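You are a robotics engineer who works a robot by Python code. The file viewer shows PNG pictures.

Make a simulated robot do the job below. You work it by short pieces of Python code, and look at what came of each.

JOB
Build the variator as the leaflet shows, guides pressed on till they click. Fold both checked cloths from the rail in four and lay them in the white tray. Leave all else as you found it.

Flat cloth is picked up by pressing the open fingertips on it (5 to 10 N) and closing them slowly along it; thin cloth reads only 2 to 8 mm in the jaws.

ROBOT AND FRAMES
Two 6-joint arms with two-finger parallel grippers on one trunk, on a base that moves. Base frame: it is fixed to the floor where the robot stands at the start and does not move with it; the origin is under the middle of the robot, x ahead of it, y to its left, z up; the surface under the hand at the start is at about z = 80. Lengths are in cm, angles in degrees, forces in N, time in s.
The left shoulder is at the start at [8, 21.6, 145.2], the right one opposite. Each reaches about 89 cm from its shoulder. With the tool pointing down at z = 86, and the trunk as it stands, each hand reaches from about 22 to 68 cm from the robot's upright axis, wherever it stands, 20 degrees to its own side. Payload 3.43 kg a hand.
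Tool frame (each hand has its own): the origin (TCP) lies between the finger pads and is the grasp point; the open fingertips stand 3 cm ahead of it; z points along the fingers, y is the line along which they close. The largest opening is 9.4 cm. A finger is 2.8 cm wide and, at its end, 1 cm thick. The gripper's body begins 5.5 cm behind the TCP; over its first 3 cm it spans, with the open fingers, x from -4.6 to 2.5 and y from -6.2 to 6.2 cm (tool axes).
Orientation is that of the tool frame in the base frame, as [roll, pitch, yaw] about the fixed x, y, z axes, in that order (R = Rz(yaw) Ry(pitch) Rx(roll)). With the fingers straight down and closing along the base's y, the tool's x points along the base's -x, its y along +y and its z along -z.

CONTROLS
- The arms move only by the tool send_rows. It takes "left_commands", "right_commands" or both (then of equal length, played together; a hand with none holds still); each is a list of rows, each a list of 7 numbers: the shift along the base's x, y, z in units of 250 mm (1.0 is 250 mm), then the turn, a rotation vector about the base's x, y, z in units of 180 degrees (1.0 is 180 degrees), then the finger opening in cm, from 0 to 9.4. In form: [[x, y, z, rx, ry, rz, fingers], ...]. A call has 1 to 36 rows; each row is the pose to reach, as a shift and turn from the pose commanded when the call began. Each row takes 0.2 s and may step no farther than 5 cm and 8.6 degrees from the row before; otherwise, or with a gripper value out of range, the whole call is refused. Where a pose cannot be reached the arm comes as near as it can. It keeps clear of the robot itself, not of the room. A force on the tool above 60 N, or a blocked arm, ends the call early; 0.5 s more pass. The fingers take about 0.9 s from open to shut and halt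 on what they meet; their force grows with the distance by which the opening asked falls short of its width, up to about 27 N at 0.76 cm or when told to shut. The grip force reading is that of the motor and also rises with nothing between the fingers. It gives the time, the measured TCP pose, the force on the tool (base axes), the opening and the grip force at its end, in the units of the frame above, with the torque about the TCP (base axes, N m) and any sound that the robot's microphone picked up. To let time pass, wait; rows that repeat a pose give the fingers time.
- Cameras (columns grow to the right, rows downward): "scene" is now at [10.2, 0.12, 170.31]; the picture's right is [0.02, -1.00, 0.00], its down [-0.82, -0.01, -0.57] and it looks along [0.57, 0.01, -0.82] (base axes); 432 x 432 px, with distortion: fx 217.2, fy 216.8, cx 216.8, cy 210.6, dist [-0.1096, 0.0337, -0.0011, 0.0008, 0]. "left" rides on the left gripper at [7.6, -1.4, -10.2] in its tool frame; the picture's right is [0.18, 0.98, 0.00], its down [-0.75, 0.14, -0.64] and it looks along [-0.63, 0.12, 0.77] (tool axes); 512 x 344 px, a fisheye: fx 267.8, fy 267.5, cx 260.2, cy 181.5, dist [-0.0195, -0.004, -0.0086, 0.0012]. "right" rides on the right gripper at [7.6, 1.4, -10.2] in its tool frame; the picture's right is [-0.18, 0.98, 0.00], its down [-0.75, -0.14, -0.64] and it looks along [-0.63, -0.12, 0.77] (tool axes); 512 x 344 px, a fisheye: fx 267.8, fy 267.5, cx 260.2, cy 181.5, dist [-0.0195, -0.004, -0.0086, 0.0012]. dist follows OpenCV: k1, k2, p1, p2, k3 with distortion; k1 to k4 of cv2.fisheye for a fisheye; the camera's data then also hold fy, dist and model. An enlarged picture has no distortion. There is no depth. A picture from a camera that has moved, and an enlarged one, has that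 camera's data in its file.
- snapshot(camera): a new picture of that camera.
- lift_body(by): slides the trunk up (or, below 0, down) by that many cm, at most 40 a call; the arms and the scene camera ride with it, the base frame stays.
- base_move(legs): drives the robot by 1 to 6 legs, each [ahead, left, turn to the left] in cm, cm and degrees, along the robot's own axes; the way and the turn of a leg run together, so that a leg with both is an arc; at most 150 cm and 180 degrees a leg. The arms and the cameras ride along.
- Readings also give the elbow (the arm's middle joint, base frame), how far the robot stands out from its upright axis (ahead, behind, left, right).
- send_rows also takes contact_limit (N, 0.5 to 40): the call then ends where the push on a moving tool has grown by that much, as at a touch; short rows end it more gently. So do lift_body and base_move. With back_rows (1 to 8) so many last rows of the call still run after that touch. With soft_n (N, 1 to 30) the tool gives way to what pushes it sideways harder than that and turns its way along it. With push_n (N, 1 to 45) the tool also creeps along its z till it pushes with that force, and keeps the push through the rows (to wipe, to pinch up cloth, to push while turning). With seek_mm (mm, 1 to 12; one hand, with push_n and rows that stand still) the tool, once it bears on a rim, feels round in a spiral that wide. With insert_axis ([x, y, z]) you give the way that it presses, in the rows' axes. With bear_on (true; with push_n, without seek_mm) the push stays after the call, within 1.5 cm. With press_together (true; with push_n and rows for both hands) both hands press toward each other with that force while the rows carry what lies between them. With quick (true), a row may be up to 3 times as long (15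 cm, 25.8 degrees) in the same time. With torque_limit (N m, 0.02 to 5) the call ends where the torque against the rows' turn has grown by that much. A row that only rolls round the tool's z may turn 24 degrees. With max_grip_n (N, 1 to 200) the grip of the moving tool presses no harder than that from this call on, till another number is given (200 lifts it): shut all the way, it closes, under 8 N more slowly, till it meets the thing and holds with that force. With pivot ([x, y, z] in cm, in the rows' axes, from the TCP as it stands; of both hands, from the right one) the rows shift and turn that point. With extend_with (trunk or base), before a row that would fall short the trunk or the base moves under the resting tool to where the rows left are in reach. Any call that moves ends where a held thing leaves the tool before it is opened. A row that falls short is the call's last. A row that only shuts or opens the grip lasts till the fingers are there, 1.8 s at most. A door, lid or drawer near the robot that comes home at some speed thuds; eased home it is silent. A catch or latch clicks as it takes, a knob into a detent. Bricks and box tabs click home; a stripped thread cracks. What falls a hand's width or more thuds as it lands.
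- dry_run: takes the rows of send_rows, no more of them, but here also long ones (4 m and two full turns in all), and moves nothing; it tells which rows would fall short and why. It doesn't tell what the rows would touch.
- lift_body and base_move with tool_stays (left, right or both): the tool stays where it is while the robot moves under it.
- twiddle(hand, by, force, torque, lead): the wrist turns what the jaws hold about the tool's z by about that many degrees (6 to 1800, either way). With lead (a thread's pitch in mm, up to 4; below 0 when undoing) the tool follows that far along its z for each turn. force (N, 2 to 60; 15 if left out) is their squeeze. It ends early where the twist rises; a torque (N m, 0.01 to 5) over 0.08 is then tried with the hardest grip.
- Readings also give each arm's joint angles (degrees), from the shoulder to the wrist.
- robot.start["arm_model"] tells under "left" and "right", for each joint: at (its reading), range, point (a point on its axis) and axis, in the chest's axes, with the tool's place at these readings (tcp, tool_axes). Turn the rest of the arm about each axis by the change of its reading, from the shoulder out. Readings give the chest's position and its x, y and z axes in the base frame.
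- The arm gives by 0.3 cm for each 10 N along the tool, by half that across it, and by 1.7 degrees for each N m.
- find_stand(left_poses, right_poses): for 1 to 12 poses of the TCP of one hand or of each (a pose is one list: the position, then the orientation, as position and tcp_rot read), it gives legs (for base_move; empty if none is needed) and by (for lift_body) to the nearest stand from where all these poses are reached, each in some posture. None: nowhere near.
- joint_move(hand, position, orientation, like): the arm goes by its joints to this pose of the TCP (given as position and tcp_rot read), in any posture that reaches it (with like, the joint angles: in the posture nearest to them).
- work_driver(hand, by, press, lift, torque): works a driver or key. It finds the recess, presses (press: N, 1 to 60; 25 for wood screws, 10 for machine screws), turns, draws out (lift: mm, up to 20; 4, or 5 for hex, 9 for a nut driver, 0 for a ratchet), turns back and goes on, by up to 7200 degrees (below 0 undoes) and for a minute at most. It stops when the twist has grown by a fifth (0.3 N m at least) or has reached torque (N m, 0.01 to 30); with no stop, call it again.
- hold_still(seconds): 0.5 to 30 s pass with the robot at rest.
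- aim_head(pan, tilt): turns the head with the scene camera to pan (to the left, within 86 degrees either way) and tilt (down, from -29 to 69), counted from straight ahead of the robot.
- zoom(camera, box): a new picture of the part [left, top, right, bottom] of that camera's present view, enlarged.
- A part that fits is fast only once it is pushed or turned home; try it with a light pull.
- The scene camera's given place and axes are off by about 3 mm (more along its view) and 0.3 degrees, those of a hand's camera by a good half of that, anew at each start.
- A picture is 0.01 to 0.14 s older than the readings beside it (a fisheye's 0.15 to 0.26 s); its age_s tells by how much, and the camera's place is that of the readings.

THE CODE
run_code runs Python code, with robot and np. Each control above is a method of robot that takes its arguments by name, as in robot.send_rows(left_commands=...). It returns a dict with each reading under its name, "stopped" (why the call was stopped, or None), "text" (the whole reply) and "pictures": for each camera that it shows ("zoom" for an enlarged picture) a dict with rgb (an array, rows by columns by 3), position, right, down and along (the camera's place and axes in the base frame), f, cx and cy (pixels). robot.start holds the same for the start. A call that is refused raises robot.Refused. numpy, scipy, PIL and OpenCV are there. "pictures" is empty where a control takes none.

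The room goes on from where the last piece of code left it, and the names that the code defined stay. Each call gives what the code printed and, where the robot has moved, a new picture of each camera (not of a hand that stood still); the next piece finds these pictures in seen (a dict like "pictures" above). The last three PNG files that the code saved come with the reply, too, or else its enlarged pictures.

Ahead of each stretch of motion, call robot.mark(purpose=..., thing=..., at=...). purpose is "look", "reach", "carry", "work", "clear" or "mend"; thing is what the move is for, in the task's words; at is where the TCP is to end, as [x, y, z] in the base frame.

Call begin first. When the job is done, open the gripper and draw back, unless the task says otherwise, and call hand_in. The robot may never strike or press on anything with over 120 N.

Request:
begin()

```text
The code runs in /workdir/runs/start0.
time_s: 0.0
left_position: [54.8, 27.14, 101.88]
left_tcp_rot: [180.0, 0.0, 180.0]
left_ft_force: [0.0, 0.0, 0.0]
left_moment: [0.0, 0.0, 0.0]
left_grip_width: 9.4
left_gripper_force: 0.1
left_joint angles: [6.8, 21.3, 0.0, 92.8, 0.0, -114.1, -6.8]
left_elbow: [24.5, 23.5, 112.8]
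right_position: [57.91, -24.15, 98.74]
right_tcp_rot: [179.9, 0.0, 179.8]
right_ft_force: [0.0, 0.0, 0.0]
right_moment: [0.0, 0.0, 0.0]
right_grip_width: 9.4
right_gripper_force: 0.1
right_joint angles: [3.0, 24.6, 0.0, 81.9, 0.1, -106.5, -2.7]
right_elbow: [26.4, -22.5, 113.8]
trunk travel left (down, up): [-78.4, 5.6]
robot x, y, heading: [-0.27, 0.28, 0.0]
stands out: [62.0, 33.0, 33.0, 30.0]
chest position: [0.04, 0.0, 145.21]
chest axes: [[1.0, 0.0, -0.0003], [0.0, 1.0, 0.0], [0.0003, 0.0, 1.0]]
head pan, tilt: [1.0, 55.6]
at 0 s; pictures: scene, right, left
```

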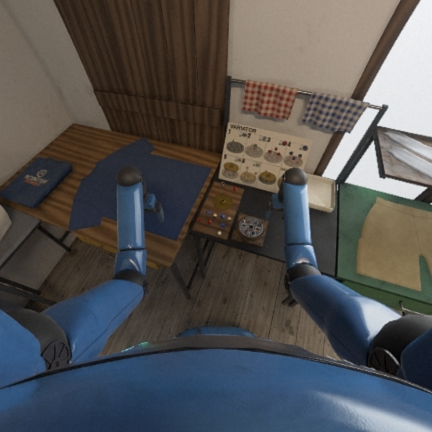

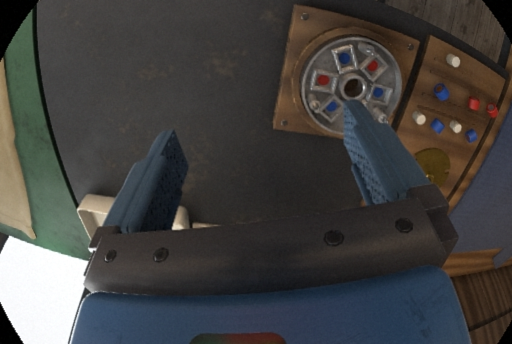

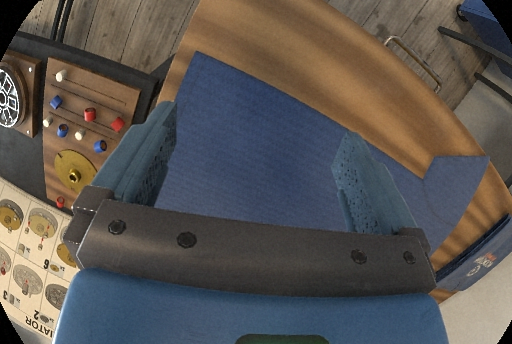

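```python
from PIL import Image
print(robot.start.keys())
print(robot.start['arm_model'])
for k,p in robot.start['pictures'].items():
    print(k,{a:b for a,b in p.items() if a!='rgb'})
z=robot.zoom(camera='scene',box=[215,115,315,200])
print({a:(b if a!='rgb' else b.shape) for a,b in z['pictures']['zoom'].items()})
z2=robot.zoom(camera='scene',box=[190,175,280,255])
z3=robot.zoom(camera='scene',box=[215,60,400,245])
```

```text
dict_keys(['stopped', 'text', 'time_s', 'left_position', 'left_tcp_rot', 'left_ft_force', 'left_moment', 'left_grip_width', 'left_gripper_force', 'left_joint angles', 'left_elbow', 'right_position', 'right_tcp_rot', 'right_ft_force', 'right_moment', 'right_grip_width', 'right_gripper_force', 'right_joint angles', 'right_elbow', 'trunk travel left (down, up)', 'robot x, y, heading', 'stands out', 'chest position', 'chest axes', 'head pan, tilt', 'pictures', 'arm_model'])
{'left': {'at': [6.81, 21.31, 0.0, 92.84, 0.02, -114.15, -6.81], 'range': [[-107.0, 107.0], [-66.0, 124.0], [0.0, 0.0], [2.0, 147.0], [-164.0, 164.0], [-115.0, 115.0], [-172.0, 172.0]], 'point': [[7.96, 21.56, 10.21], [7.96, 21.56, 0.02], [11.89, 22.03, -10.11], [24.47, 23.53, -32.39], [35.18, 24.81, -31.61], [54.74, 27.15, -22.77], [54.74, 27.15, -29.77]], 'axis': [[-0.0003, 0.0, 1.0], [0.1186, -0.9929, 0.0], [0.0, 0.0, 0.0], [0.1186, -0.9929, 0.0], [-0.9059, -0.1082, -0.4093], [0.1184, -0.993, 0.0003], [-0.0003, 0.0003, 1.0]], 'slides': [False, False, False, False, False, False, False], 'tcp': [54.75, 27.14, -43.27], 'tool_axes': [[-1.0, 0.0001, -0.0003], [0.0001, 1.0, -0.0003], [0.0003, -0.0003, -1.0]]}, 'right': {'at': [3.01, 24.58, 0.0, 81.91, 0.09, -106.49, -2.75], 'range': [[-107.0, 107.0], [-66.0, 124.0], [0.0, 0.0], [2.0, 147.0], [-164.0, 164.0], [-115.0, 115.0], [-172.0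, 172.0]], 'point': [[7.96, -21.56, 10.21], [7.96, -21.56, 0.02], [12.48, -21.8, -9.86], [26.39, -22.53, -31.39], [37.17, -23.1, -32.05], [57.84, -24.19, -25.92], [57.85, -24.17, -32.92]], 'axis': [[0.0003, 0.0, -1.0], [-0.0525, -0.9986, 0.0], [0.0, 0.0, 0.0], [-0.0525, -0.9986, 0.0], [0.9575, -0.0503, 0.2842], [-0.052, -0.9986, -0.0016], [0.0005, 0.0016, -1.0]], 'slides': [False, False, False, False, False, False, False], 'tcp': [57.85, -24.15, -46.42], 'tool_axes': [[-1.0, 0.0041, -0.0005], [0.0041, 1.0, 0.0016], [0.0005, 0.0016, -1.0]]}}
scene {'position': array([1.0200e+01, 1.2000e-01, 1.7031e+02]), 'right': array([ 0.0168, -0.9999,  0.    ]), 'down': array([-0.8247, -0.0139, -0.5654]), 'along': array([ 0.5653,  0.0095, -0.8248]), 'f': 217.2, 'cx': 216.8, 'cy': 210.6, 'fy': 216.8, 'dist': array([-0.1096,  0.0337, -0.0011,  0.0008,  0.    ]), 'model': 'radial', 'age_s': 0.046}
right {'position': array([ 50.28, -22.74, 108.97]), 'right': array([0.1886, 0.982 , 0.0016]), 'down': array([ 0.7528, -0.1456,  0.6419]), 'along': array([ 0.6306, -0.1199, -0.7668]), 'f': 267.8, 'cx': 260.2, 'cy': 181.5, 'fy': 267.5, 'dist': array([-0.0195, -0.004 , -0.0086,  0.0012]), 'model': 'fisheye', 'age_s': 0.227}
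left {'position': array([ 47.14,  25.73, 112.14]), 'right': array([-1.837e-01,  9.830e-01, -2.000e-04]), 'down': array([0.7537, 0.1411, 0.6419]), 'along': array([ 0.6309,  0.1177, -0.7668]), 'f': 267.8, 'cx': 260.2, 'cy': 181.5, 'fy': 267.5, 'dist': array([-0.0195, -0.004 , -0.0086,  0.0012]), 'model': 'fisheye', 'age_s': 0.215}
{'position': array([1.0200e+01, 1.2000e-01, 1.7031e+02]), 'right': array([ 0.0168, -0.9999,  0.    ]), 'down': array([-0.8247, -0.0139, -0.5654]), 'along': array([ 0.5653,  0.0095, -0.8248]), 'f': 902.0, 'cx': 7.8, 'cy': 444.7, 'age_s': 0.046, 'rgb': (432, 432, 3)}
at 0 s; pictures: 002_zoom.png, 003_zoom.png, 004_zoom.png
```

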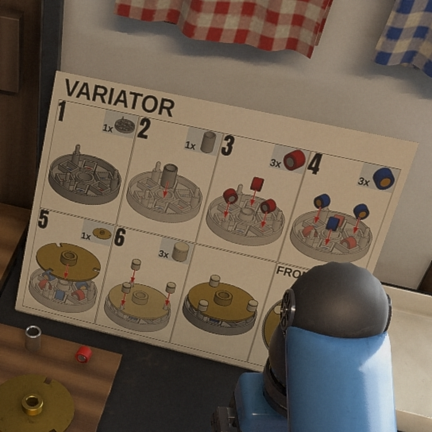

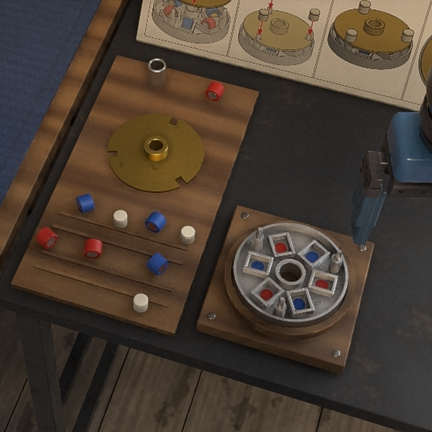

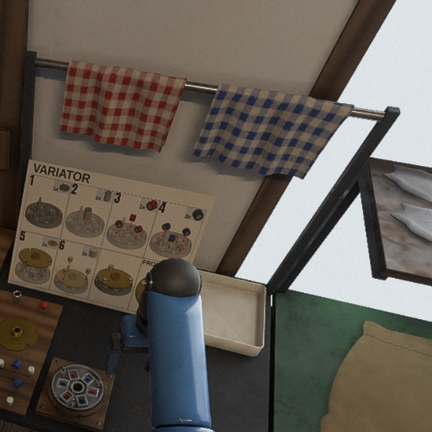

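```python
import cv2
def big(z,name,s=2):
    im=z['pictures']['zoom']['rgb']
    Image.fromarray(cv2.resize(im,None,fx=s,fy=s,interpolation=cv2.INTER_CUBIC)).save(name)
big(robot.zoom(camera='scene',box=[220,120,270,170]),'a.png')
big(robot.zoom(camera='scene',box=[260,128,310,178]),'b.png')
big(robot.zoom(camera='scene',box=[217,150,277,200]),'c.png')
```

```text
at 0 s; pictures: a.png, b.png, c.png
```

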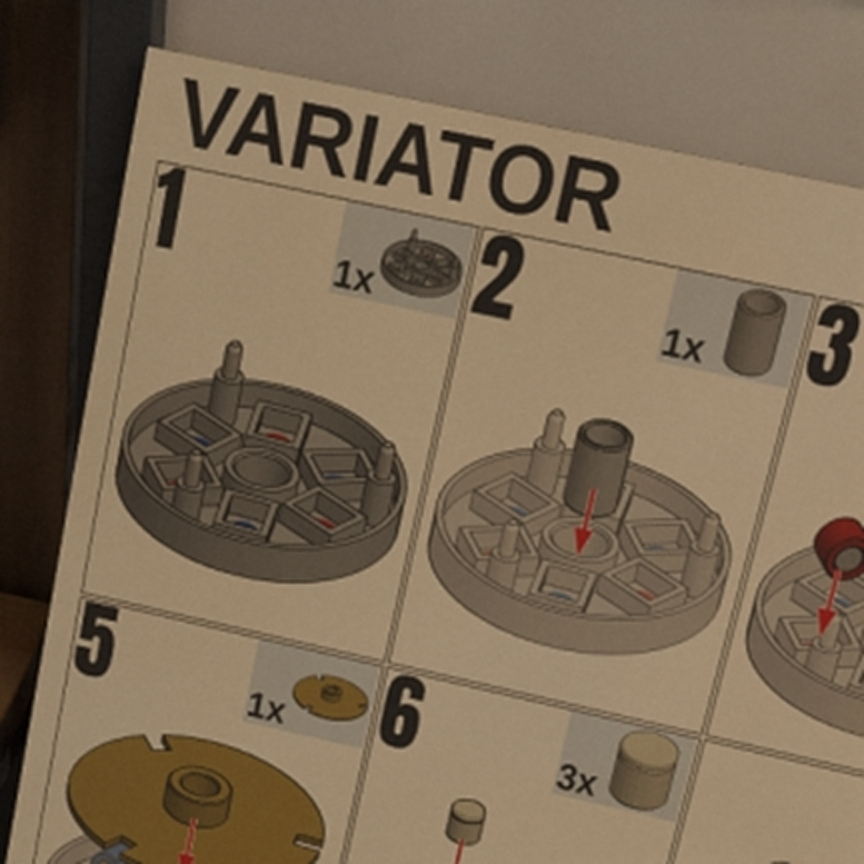

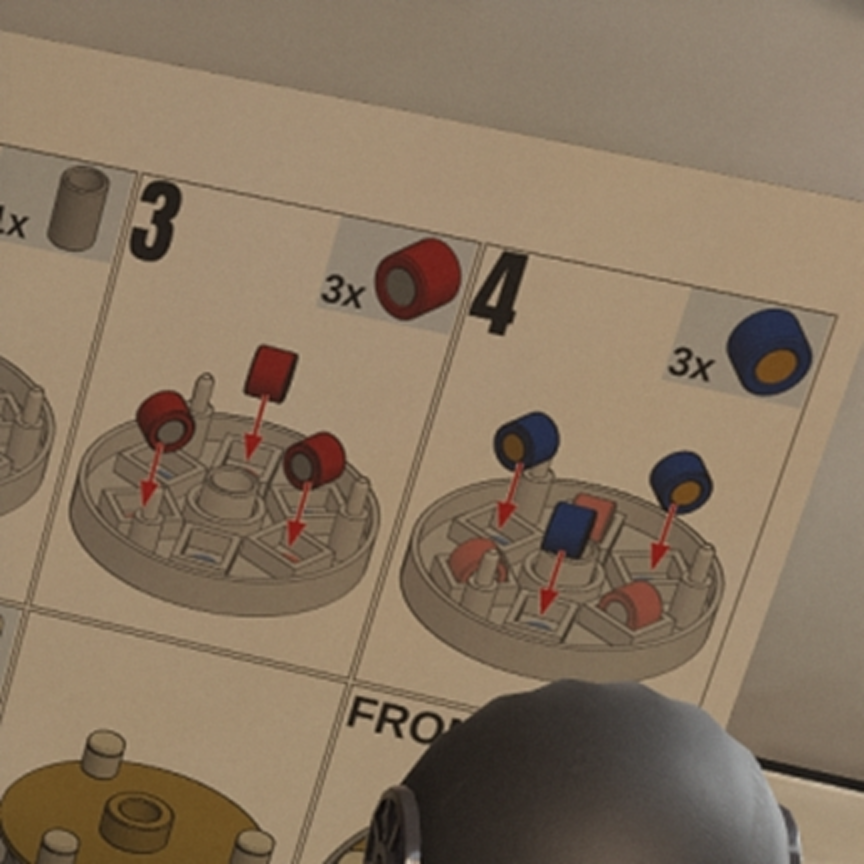

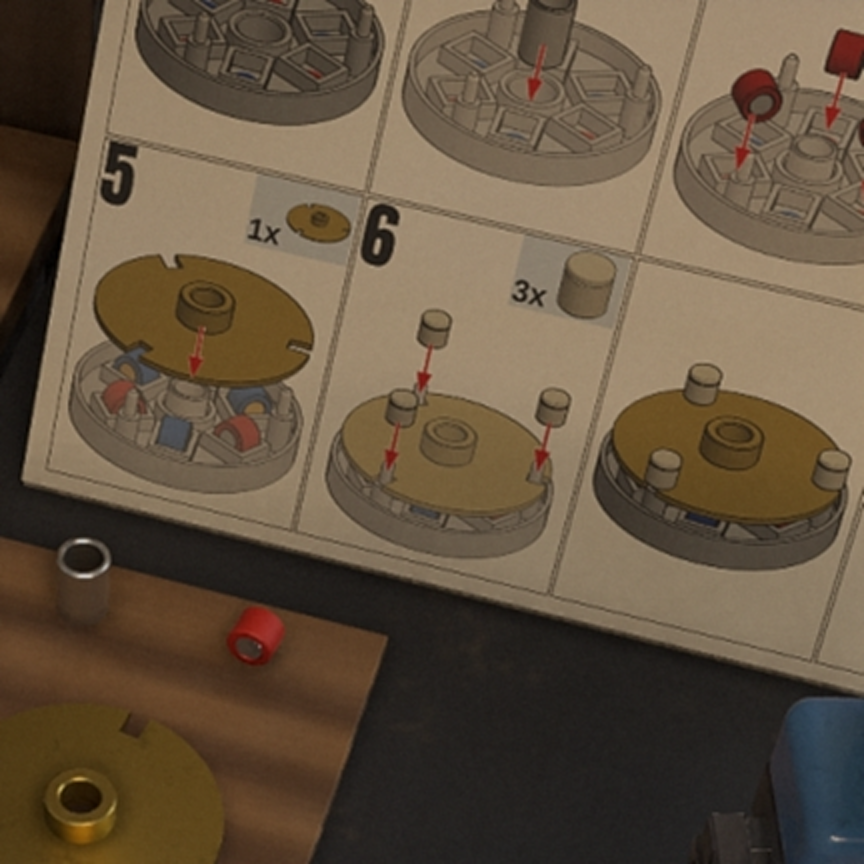

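```python
big(robot.zoom(camera='scene',box=[192,200,237,245]),'a.png')
big(robot.zoom(camera='scene',box=[229,206,274,251]),'b.png')
big(robot.zoom(camera='scene',box=[203,178,248,223]),'c.png')
```

```text
at 0 s; pictures: a.png, b.png, c.png
```

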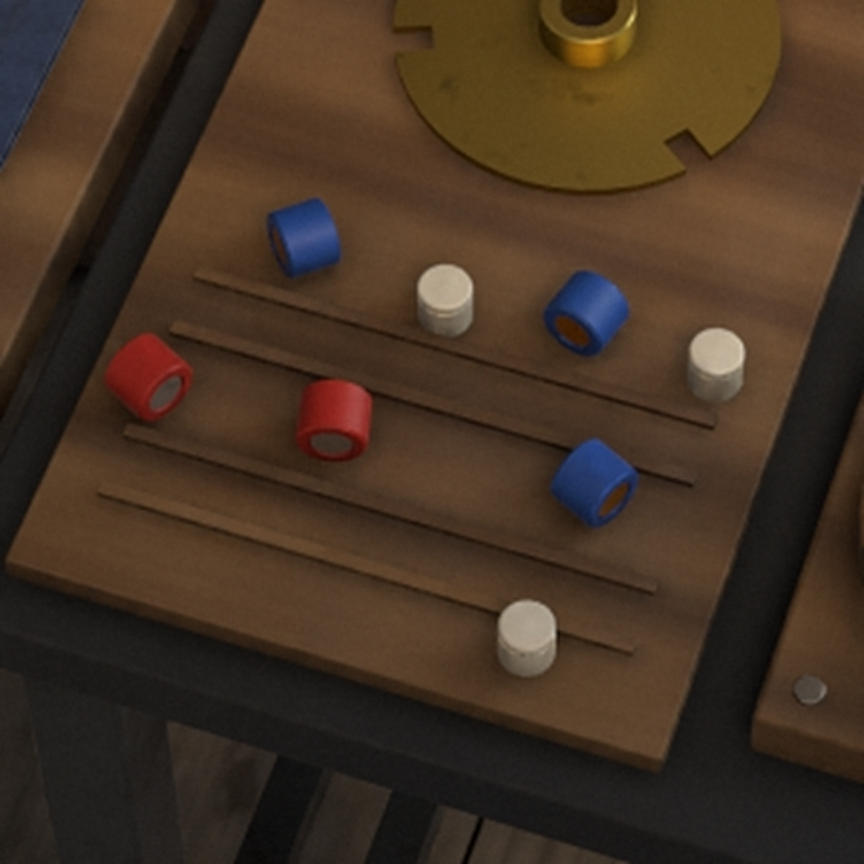

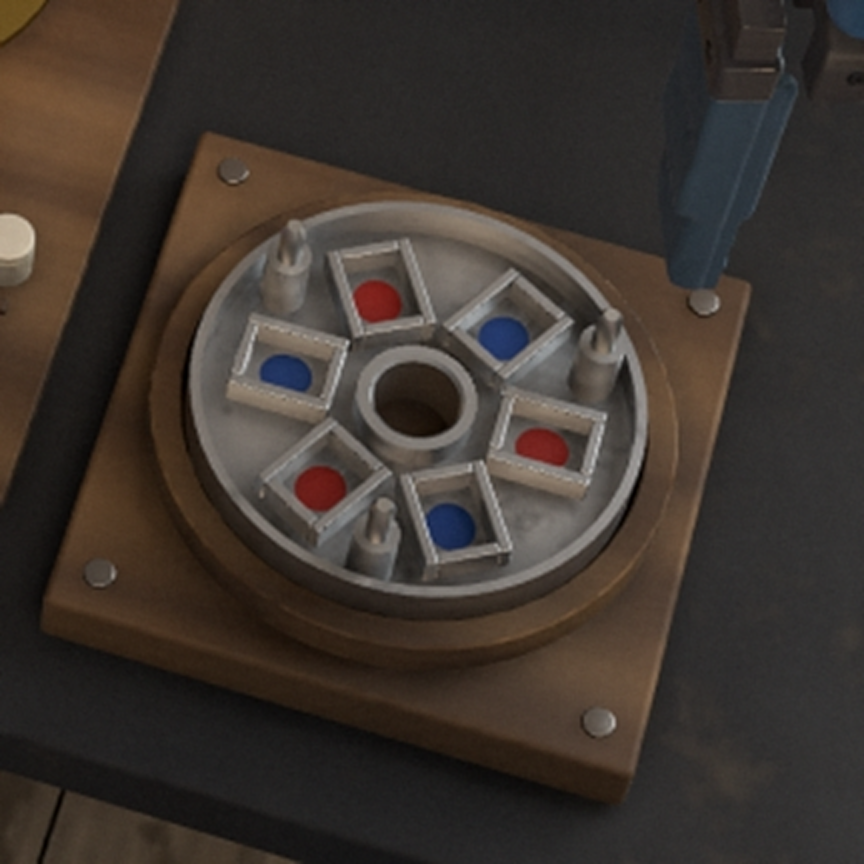

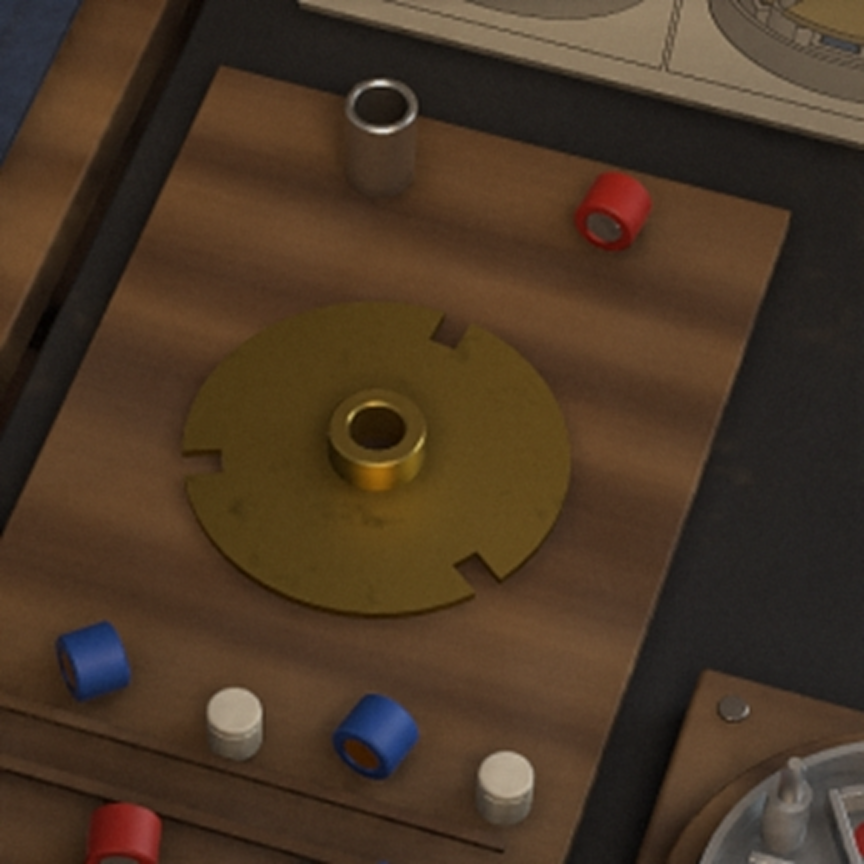

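```python
big(robot.zoom(camera='right',box=[290,20,420,150]),'a.png')
big(robot.zoom(camera='right',box=[400,30,512,200]),'b.png')
big(robot.zoom(camera='left',box=[0,50,150,220]),'c.png')
```

```text
at 0 s; pictures: a.png, b.png, c.png
```

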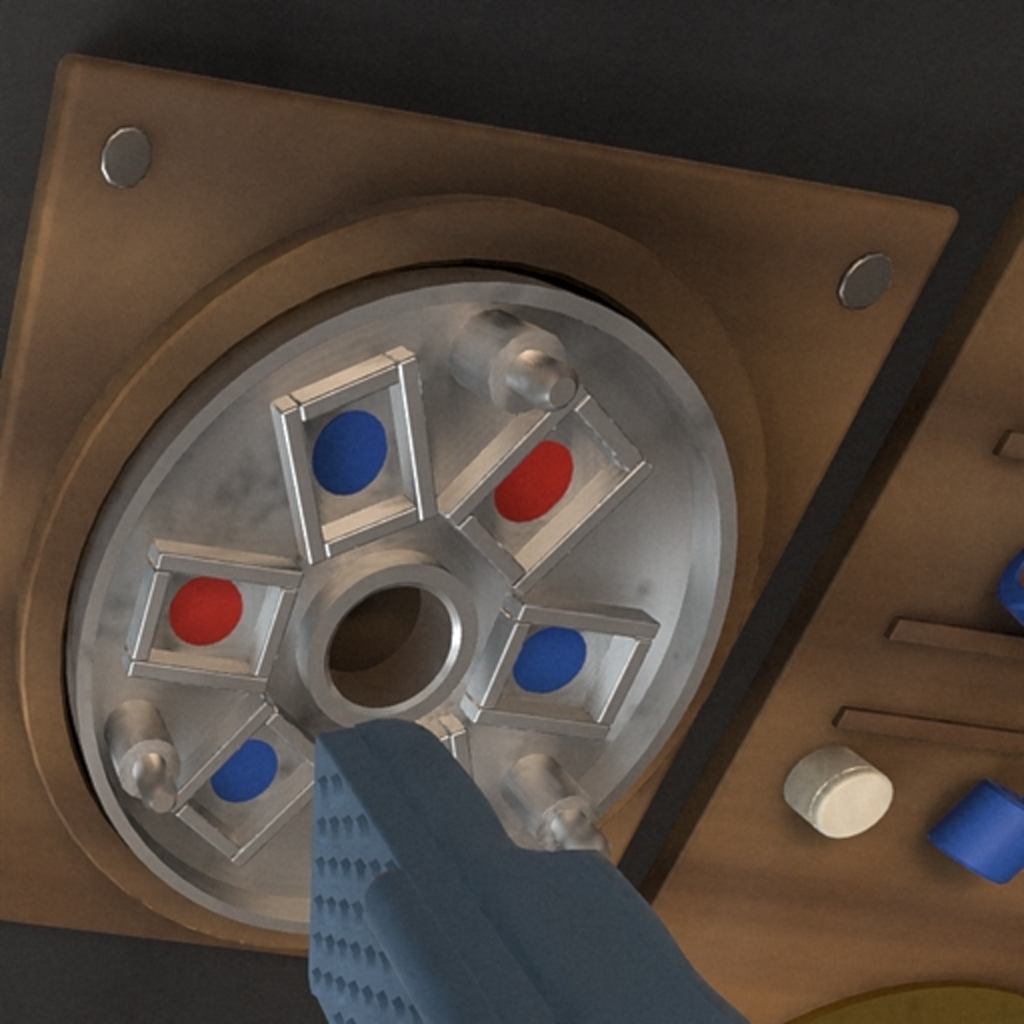

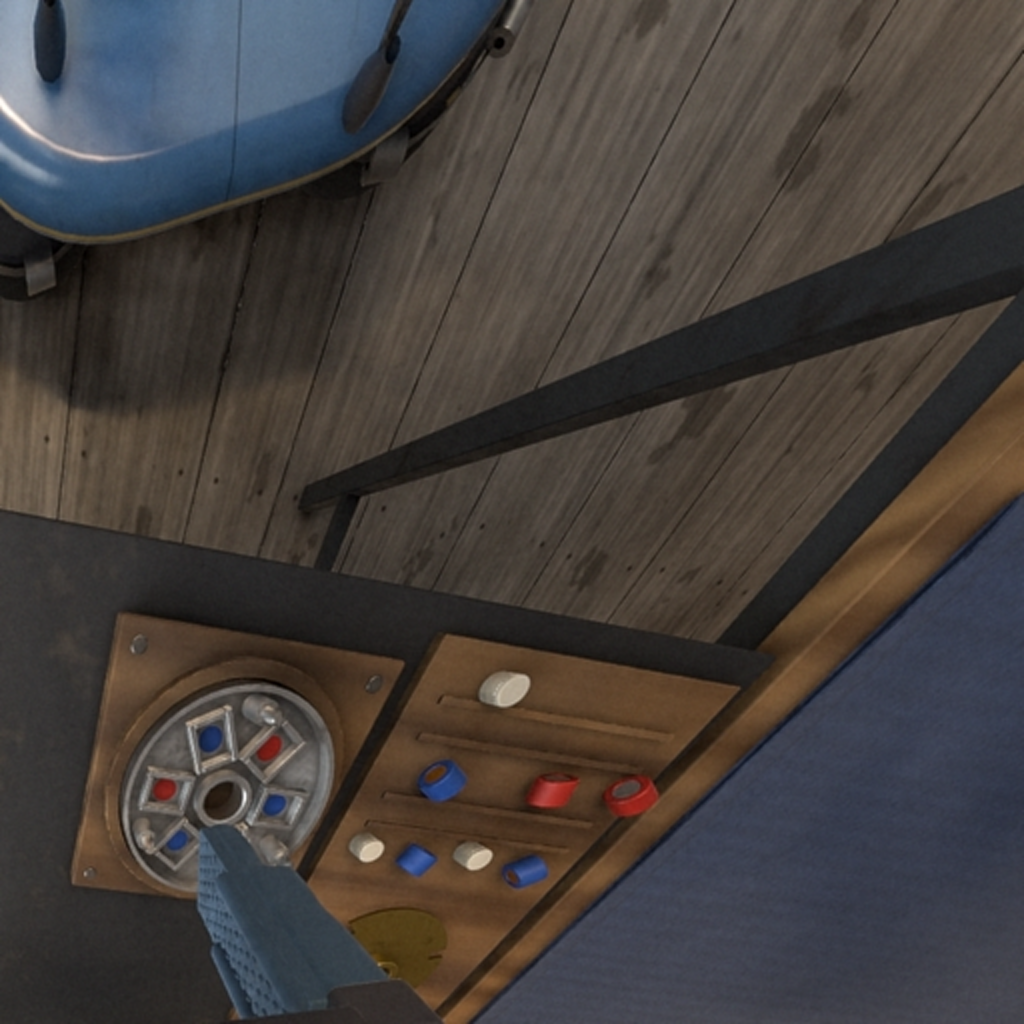

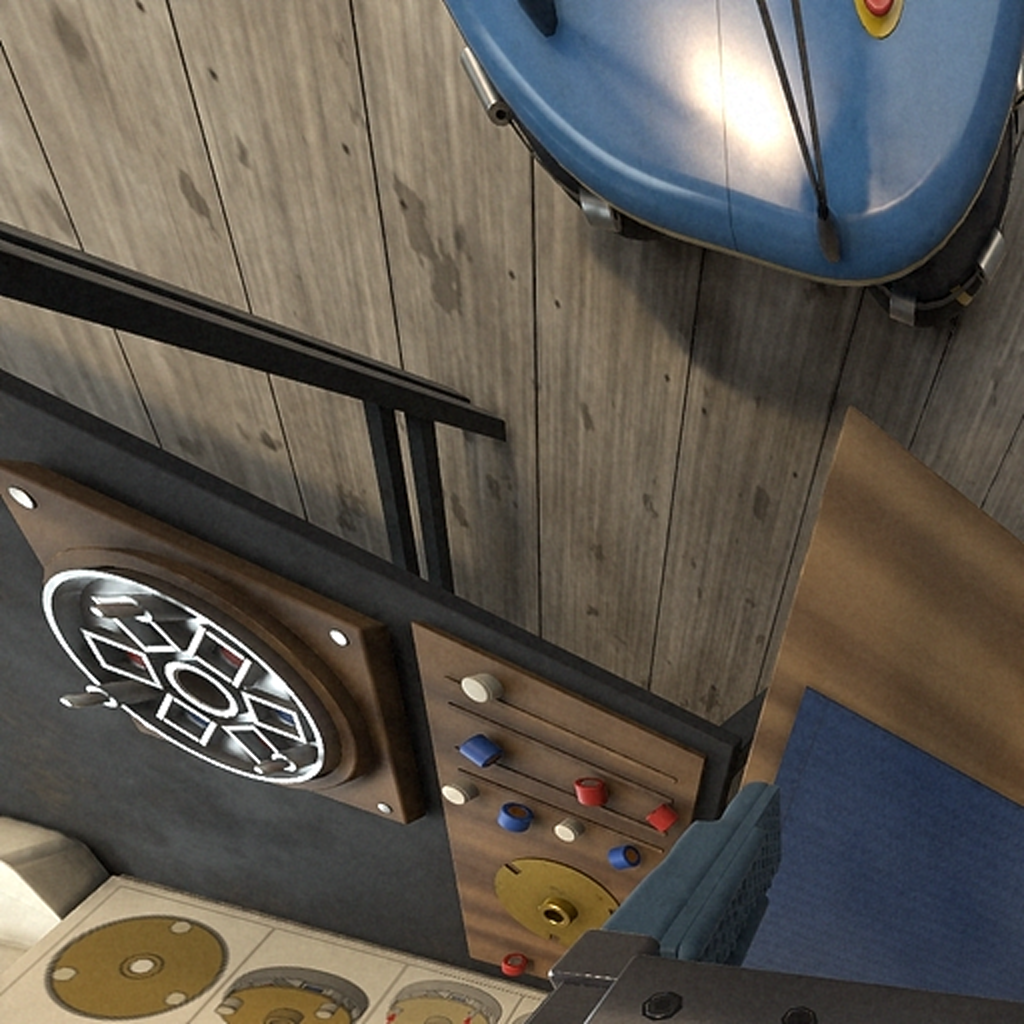

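```python
from scipy.spatial.transform import Rotation as Rot
from scipy.optimize import least_squares
def Z(cam,box):
    return robot.zoom(camera=cam,box=[float(b) for b in box])['pictures']['zoom']
def ray(p,u,v):
    x=(u-p['cx'])/p['f']; y=(v-p['cy'])/p.get('fy',p['f'])
    m=p.get('model')
    if m=='fisheye':
        td=np.hypot(x,y); th=td; k=p['dist']
        for _ in range(20): th=td/(1+k[0]*th**2+k[1]*th**4+k[2]*th**6+k[3]*th**8)
        s=np.sin(th)/max(td,1e-9); d=p['right']*x*s+p['down']*y*s+p['along']*np.cos(th)
    else:
        if m=='radial':
            x,y=cv2.undistortPoints(np.array([[[x,y]]],float),np.eye(3),np.array(p['dist']))[0,0]
        d=p['right']*x+p['down']*y+p['along']
    return np.array(p['position'],float),d/np.linalg.norm(d)
def proj(p,P):
    P=np.asarray(P,float); d=P-p['position']
    X=d@p['right'];Y=d@p['down'];Zc=d@p['along']
    m=p.get('model')
    if m=='fisheye':
        r=np.hypot(X,Y); th=np.arctan2(r,Zc);k=p['dist']
        td=th*(1+k[0]*th**2+k[1]*th**4+k[2]*th**6+k[3]*th**8); x=X/np.maximum(r,1e-9)*td;y=Y/np.maximum(r,1e-9)*td
    else:
        x=X/Zc;y=Y/Zc
        if m=='radial':
            k1,k2,p1,p2,k3=p['dist'];r2=x*x+y*y;s=1+k1*r2+k2*r2*r2+k3*r2**3
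            x,y=x*s+2*p1*x*y+p2*(r2+2*x*x),y*s+p1*(r2+2*y*y)+2*p2*x*y
    return np.stack([x*p['f']+p['cx'],y*p.get('fy',p['f'])+p['cy']],-1)
def onz(p,u,v,z):
    o,d=ray(p,u,v); return o+d*(z-o[2])/d[2]
def tri(*obs):
    A=np.zeros((3,3));b=np.zeros(3);rs=[ray(*o) for o in obs]
    for o,d in rs:
        M=np.eye(3)-np.outer(d,d);A+=M;b+=M@o
    P=np.linalg.solve(A,b)
    return P,[round(float(np.linalg.norm(np.cross(P-o,d))),3) for o,d in rs]
def show(p,name,s=2,grid=False,pts=None,gain=1):
    im=cv2.resize(p['rgb'],None,fx=s,fy=s,interpolation=cv2.INTER_CUBIC)
    im=np.clip(im.astype(float)*gain,0,255).astype(np.uint8)
    if pts is not None:
        for P in np.atleast_2d(pts):
            u,v=(proj(p,P)+0.5)*s-0.5
            cv2.circle(im,(int(round(u)),int(round(v))),2,(0,255,0),-1)
    Image.fromarray(im).save(name)
def ortho(p,z,c,half,ppc=40,name=None,gain=1,grid=1):
    # top view: up = +x, left = +y
    n=int(2*half*ppc); a=(np.arange(n)-(n-1)/2)/ppc
    Y,X=np.meshgrid(c[1]-a,c[0]-a)
    uv=proj(p,np.stack([X,Y,np.full_like(X,z)],-1)).astype(np.float32)
    im=cv2.remap(p['rgb'],uv[...,0],uv[...,1],cv2.INTER_CUBIC)
    im=np.clip(im.astype(float)*gain,0,255).astype(np.uint8)
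    if name:
        o=im.copy()
        if grid:
            for x in np.arange(np.ceil((c[0]-half)/grid)*grid,c[0]+half,grid):
                r=int(round((c[0]-x)*ppc+(n-1)/2)); cv2.line(o,(0,r),(8,r),(0,255,0),1); cv2.putText(o,'%g'%x,(10,r+4),0,0.4,(0,255,0),1)
            for y in np.arange(np.ceil((c[1]-half)/grid)*grid,c[1]+half,grid):
                r=int(round((c[1]-y)*ppc+(n-1)/2)); cv2.line(o,(r,0),(r,8),(0,255,0),1); cv2.putText(o,'%g'%y,(r-10,20),0,0.4,(0,255,0),1)
                for x in np.arange(np.ceil((c[0]-half)/grid)*grid,c[0]+half,grid):
                    q=int(round((c[0]-x)*ppc+(n-1)/2)); cv2.circle(o,(r,q),1,(0,255,0),-1)
        Image.fromarray(o).save(name)
    return im
np.set_printoptions(precision=2,suppress=True,linewidth=150)
S_h=Z('scene',[229,206,274,251]); S_p=Z('scene',[192,200,237,245]); S_q=Z('scene',[203,178,248,223])
R_h=Z('right',[290,20,420,150]); R_p=Z('right',[410,45,510,145]); L_p=Z('left',[40,65,130,155]); L_q=Z('left',[45,130,125,210]); L_h=Z('left',[0,55,70,135])
for p in (R_h,R_p,L_p,L_q,L_h): print({a:(b if a!='rgb' else b.shape) for a,b in p.items()})
show(R_p,'a.png');show(L_p,'b.png');show(L_q,'c.png')
```

```text
{'position': array([ 50.28, -22.74, 108.97]), 'right': array([0.19, 0.98, 0.  ]), 'down': array([ 0.75, -0.15,  0.64]), 'along': array([ 0.63, -0.12, -0.77]), 'f': 713.1, 'cx': -79.2, 'cy': 596.5, 'age_s': 0.227, 'rgb': (512, 512, 3)}
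{'position': array([ 50.28, -22.74, 108.97]), 'right': array([0.19, 0.98, 0.  ]), 'down': array([ 0.75, -0.15,  0.64]), 'along': array([ 0.63, -0.12, -0.77]), 'f': 449.7, 'cx': -286.6, 'cy': 509.1, 'age_s': 0.227, 'rgb': (512, 512, 3)}
{'position': array([ 47.14,  25.73, 112.14]), 'right': array([-0.18,  0.98, -0.  ]), 'down': array([0.75, 0.14, 0.64]), 'along': array([ 0.63,  0.12, -0.77]), 'f': 712.6, 'cx': 892.0, 'cy': 530.9, 'age_s': 0.215, 'rgb': (512, 512, 3)}
{'position': array([ 47.14,  25.73, 112.14]), 'right': array([-0.18,  0.98, -0.  ]), 'down': array([0.75, 0.14, 0.64]), 'along': array([ 0.63,  0.12, -0.77]), 'f': 961.3, 'cx': 1046.9, 'cy': 312.9, 'age_s': 0.215, 'rgb': (512, 512, 3)}
{'position': array([ 47.14,  25.73, 112.14]), 'right': array([-0.18,  0.98, -0.  ]), 'down': array([0.75, 0.14, 0.64]), 'along': array([ 0.63,  0.12, -0.77]), 'f': 265.7, 'cx': 569.6, 'cy': 569.6, 'age_s': 0.215, 'rgb': (512, 512, 3)}
at 0 s; pictures: a.png, b.png, c.png
```

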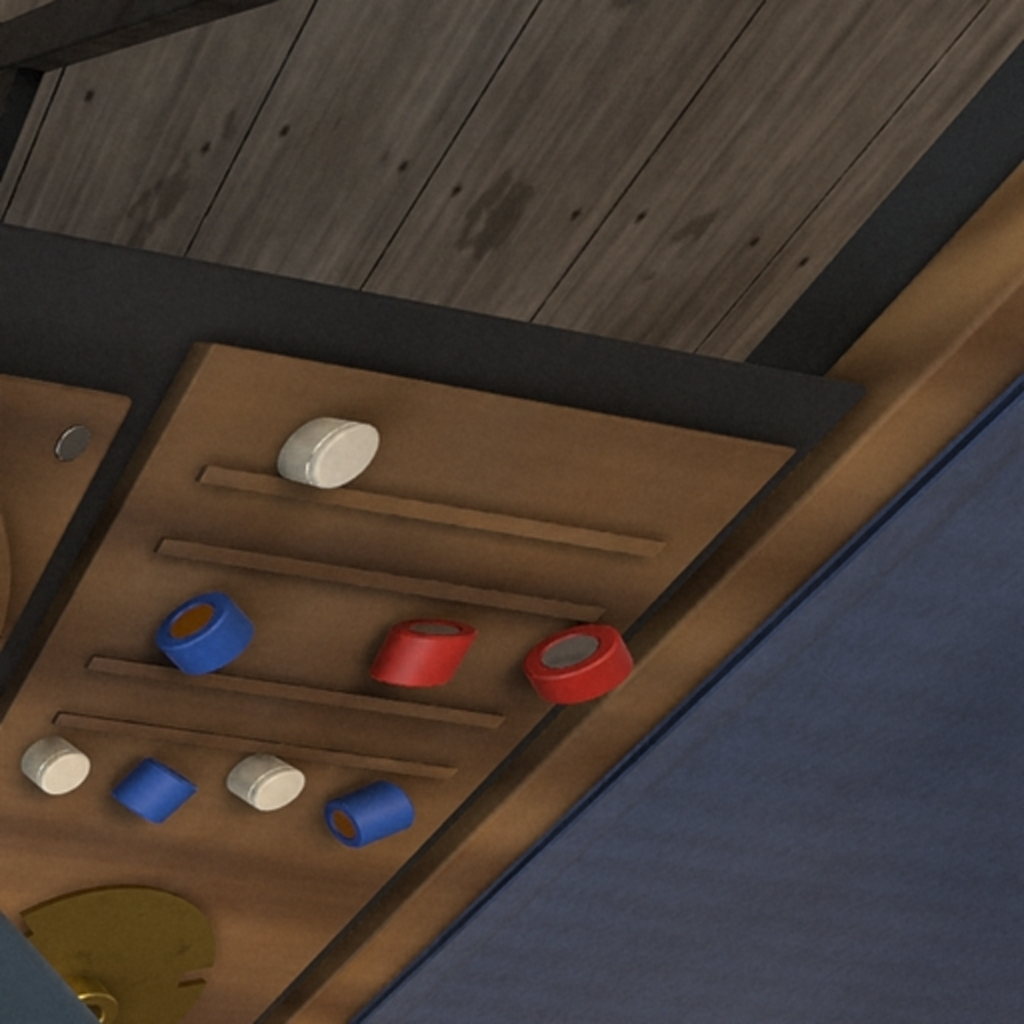

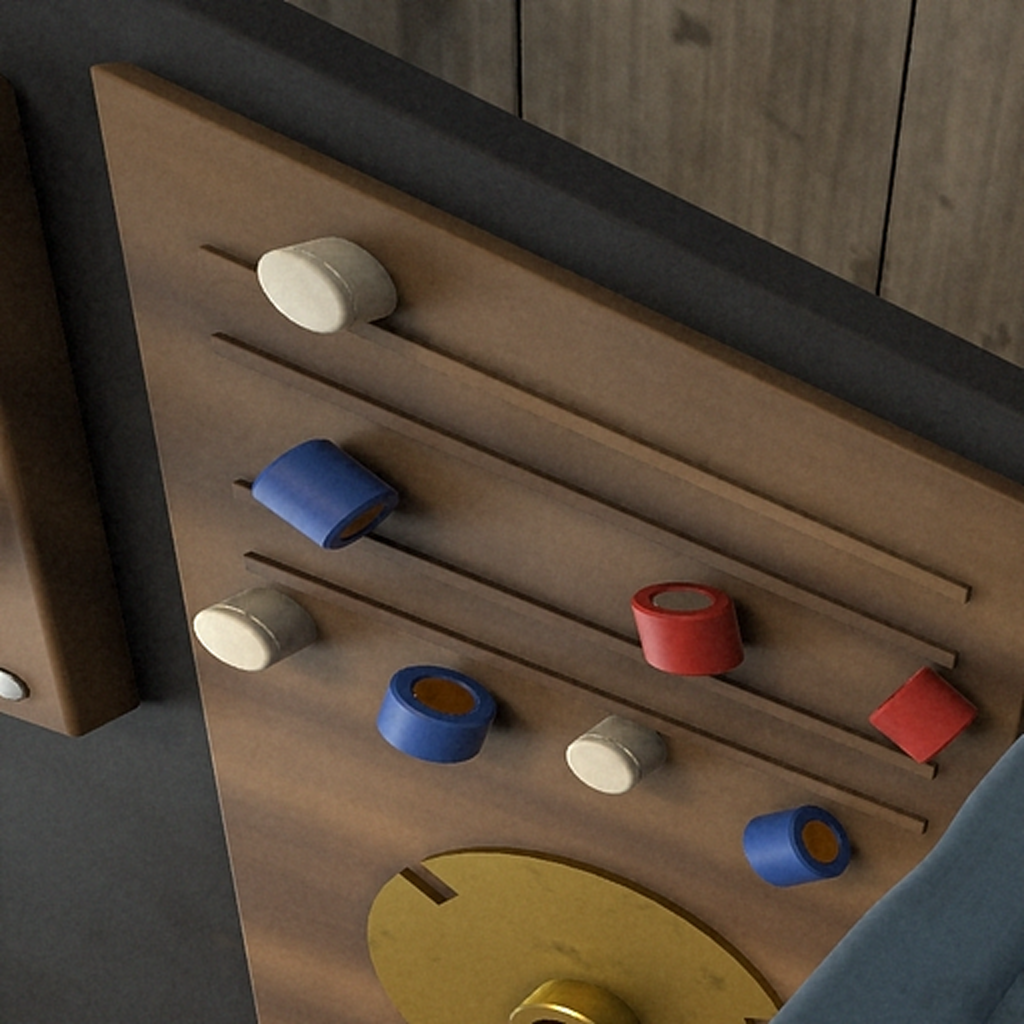

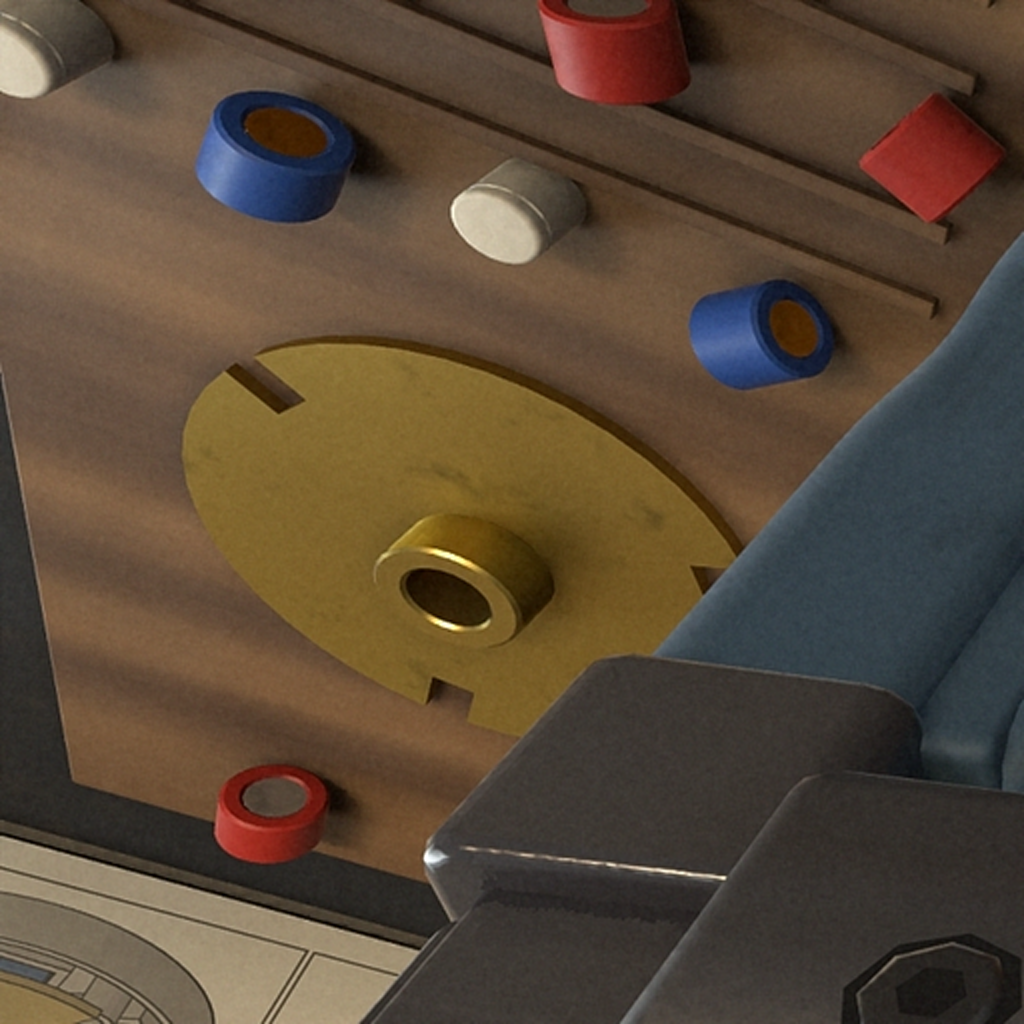

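```python
def o2(p,U,V,s=2): return (p,(U+.5)/s-.5,(V+.5)/s-.5)
F={
'G1':[o2(S_p,527,623),o2(R_p,345,455),o2(L_p,299,289)],
'G2':[o2(S_p,445,287),o2(R_p,277,788),o2(L_p,600,765)],
'G3':[o2(S_p,717,350),o2(R_p,65,772),o2(L_p,232,638)],
'cNR':[o2(S_p,662,760),o2(R_p,210,345),o2(L_p,93,68)],
'cNL':[o2(S_p,8,562),o2(R_p,795,450)],
'hub':[o2(S_q,377,426),o2(L_q,447,597)],
'cFR':[o2(S_q,790,212),o2(L_q,73,781)],
'Hc':[o2(S_h,417,398),o2(R_h,393,645)],
'scr1':[o2(S_h,100,573),o2(R_h,865,281)],
'scr2':[o2(S_h,599,721),o2(R_h,126,157)],
'pin1':[o2(S_h,385,505),o2(R_h,563,388)],
'pin2':[o2(S_h,613,314),o2(R_h,161,801)],
'b1':[o2(S_h,450,526),o2(R_h,350,452)],
'r1':[o2(S_h,321,488),o2(R_h,533,481)],
'b2':[o2(S_h,286,375),o2(R_h,549,660)],
'r2':[o2(S_h,542,449),o2(R_h,206,610)],
'b3':[o2(S_h,504,339),o2(R_h,244,770)],
}
for k,o in F.items(): print(k,*tri(*o), '| RL' , tri(*o[1:]) if len(o)==3 else '')
```

```text
G1 [58.24 -0.44 82.35] [0.147, 0.104, 0.107] | RL (array([58.24, -0.56, 82.35]), [0.048, 0.048])
G2 [67.95  1.69 82.25] [0.2, 0.121, 0.126] | RL (array([67.95,  1.54, 82.25]), [0.017, 0.017])
G3 [66.08 -5.16 82.31] [0.177, 0.114, 0.103] | RL (array([66.06, -5.29, 82.3 ]), [0.015, 0.015])
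cNR [55.44 -3.67 80.91] [0.12, 0.073, 0.077] | RL (array([55.46, -3.76, 80.93]), [0.015, 0.015])
cNL [60.81 12.58 80.68] [0.136, 0.136] | RL 
hub [76.55 -1.73 82.83] [0.058, 0.058] | RL 
cFR [ 85.36 -13.28  81.33] [0.065, 0.065] | RL 
Hc [ 60.72 -14.81  83.57] [0.063, 0.063] | RL 
scr1 [56.84 -7.09 81.79] [0.011, 0.011] | RL 
scr2 [ 52.96 -18.74  82.01] [0.045, 0.045] | RL 
pin1 [ 56.41 -13.42  86.09] [0.033, 0.033] | RL 
pin2 [ 61.79 -19.29  85.84] [0.08, 0.08] | RL 
b1 [ 57.59 -15.47  82.9 ] [0.056, 0.056] | RL 
r1 [ 58.62 -12.42  82.85] [0.033, 0.033] | RL 
b2 [ 61.83 -11.76  82.76] [0.026, 0.026] | RL 
r2 [ 59.76 -17.88  82.85] [0.071, 0.071] | RL 
b3 [ 62.97 -17.23  82.69] [0.051, 0.051] | RL
at 0 s; pictures: none, as the robot has not moved
```

```python
ortho(S_h,83.6,[60.7,-14.8],7,64,'a.png',1.3)
ortho(R_h,83.6,[60.7,-14.8],7,64,'b.png',1.3)
S_all=Z('scene',[190,175,262,247])
ortho(S_all,81.7,[73,0],18,28,'c.png',1.4,grid=2);
```

```text
at 0 s; pictures: a.png, b.png, c.png
```

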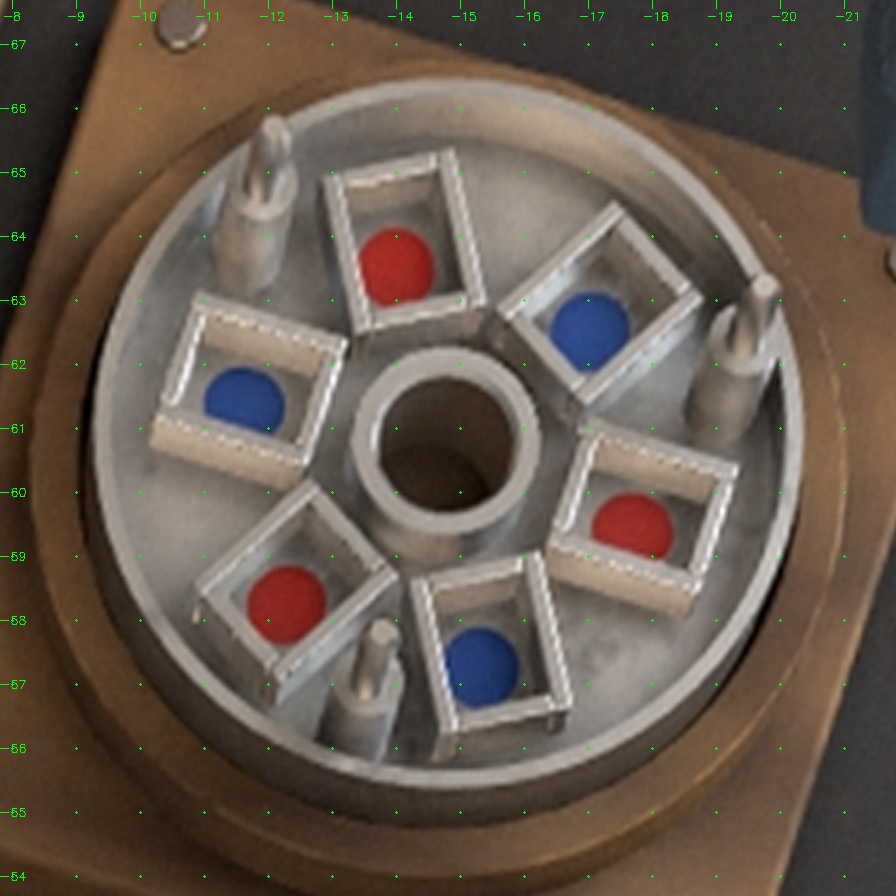

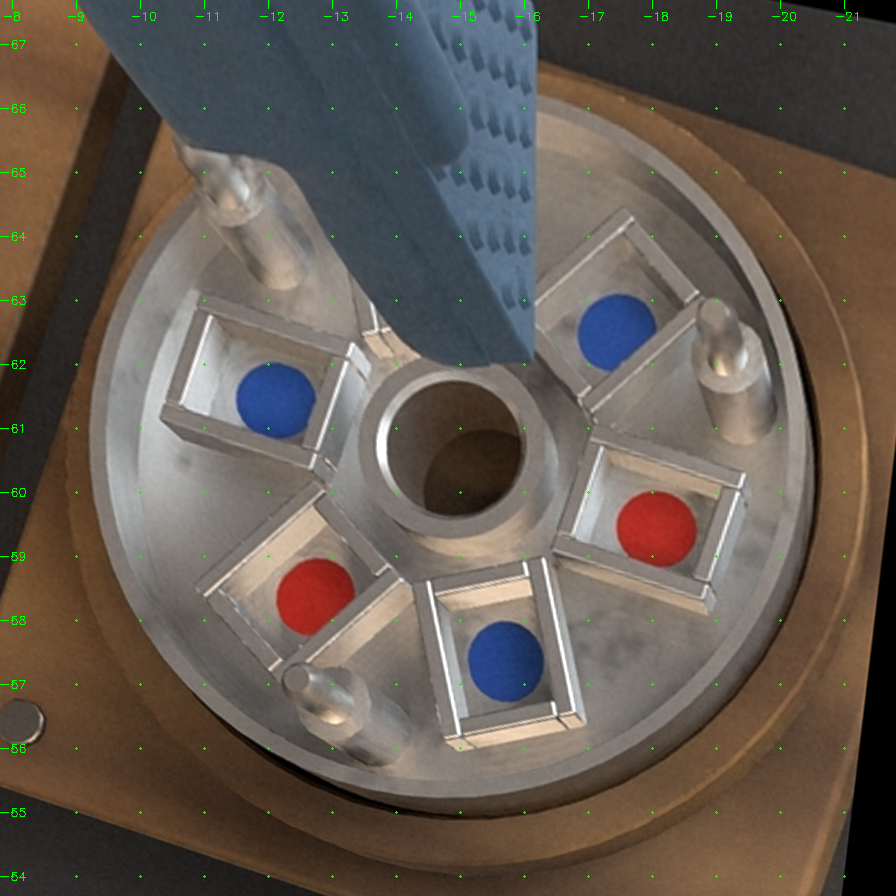

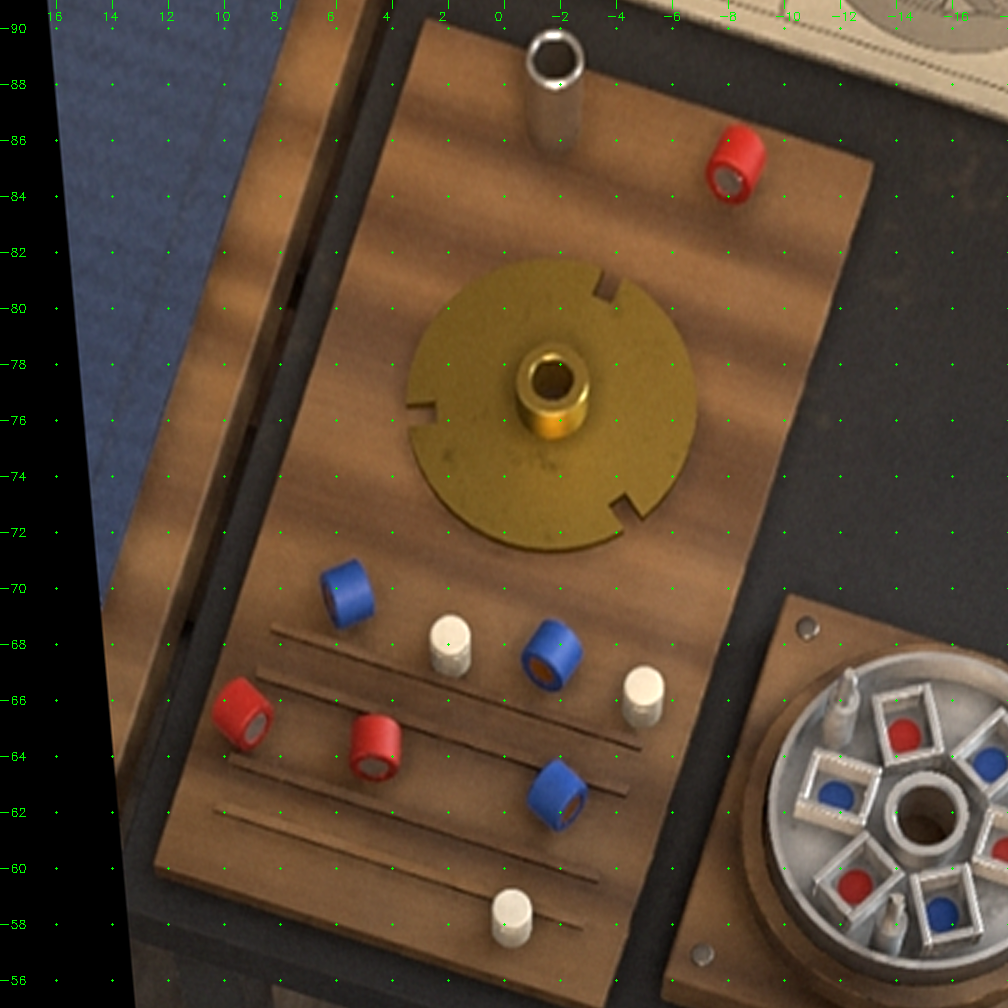

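```python
S0=robot.start['pictures']['scene']
S_c1=Z('scene',[225,62,305,142]); S_c2=Z('scene',[290,70,390,170]); S_t=Z('scene',[170,140,380,300])
show(S_c1,'a.png',gain=1.3);show(S_c2,'b.png',gain=1.3)
ortho(S0,80,[70,-25],60,8,'c.png',1.5,grid=10);
```

```text
at 0 s; pictures: a.png, b.png, c.png
```

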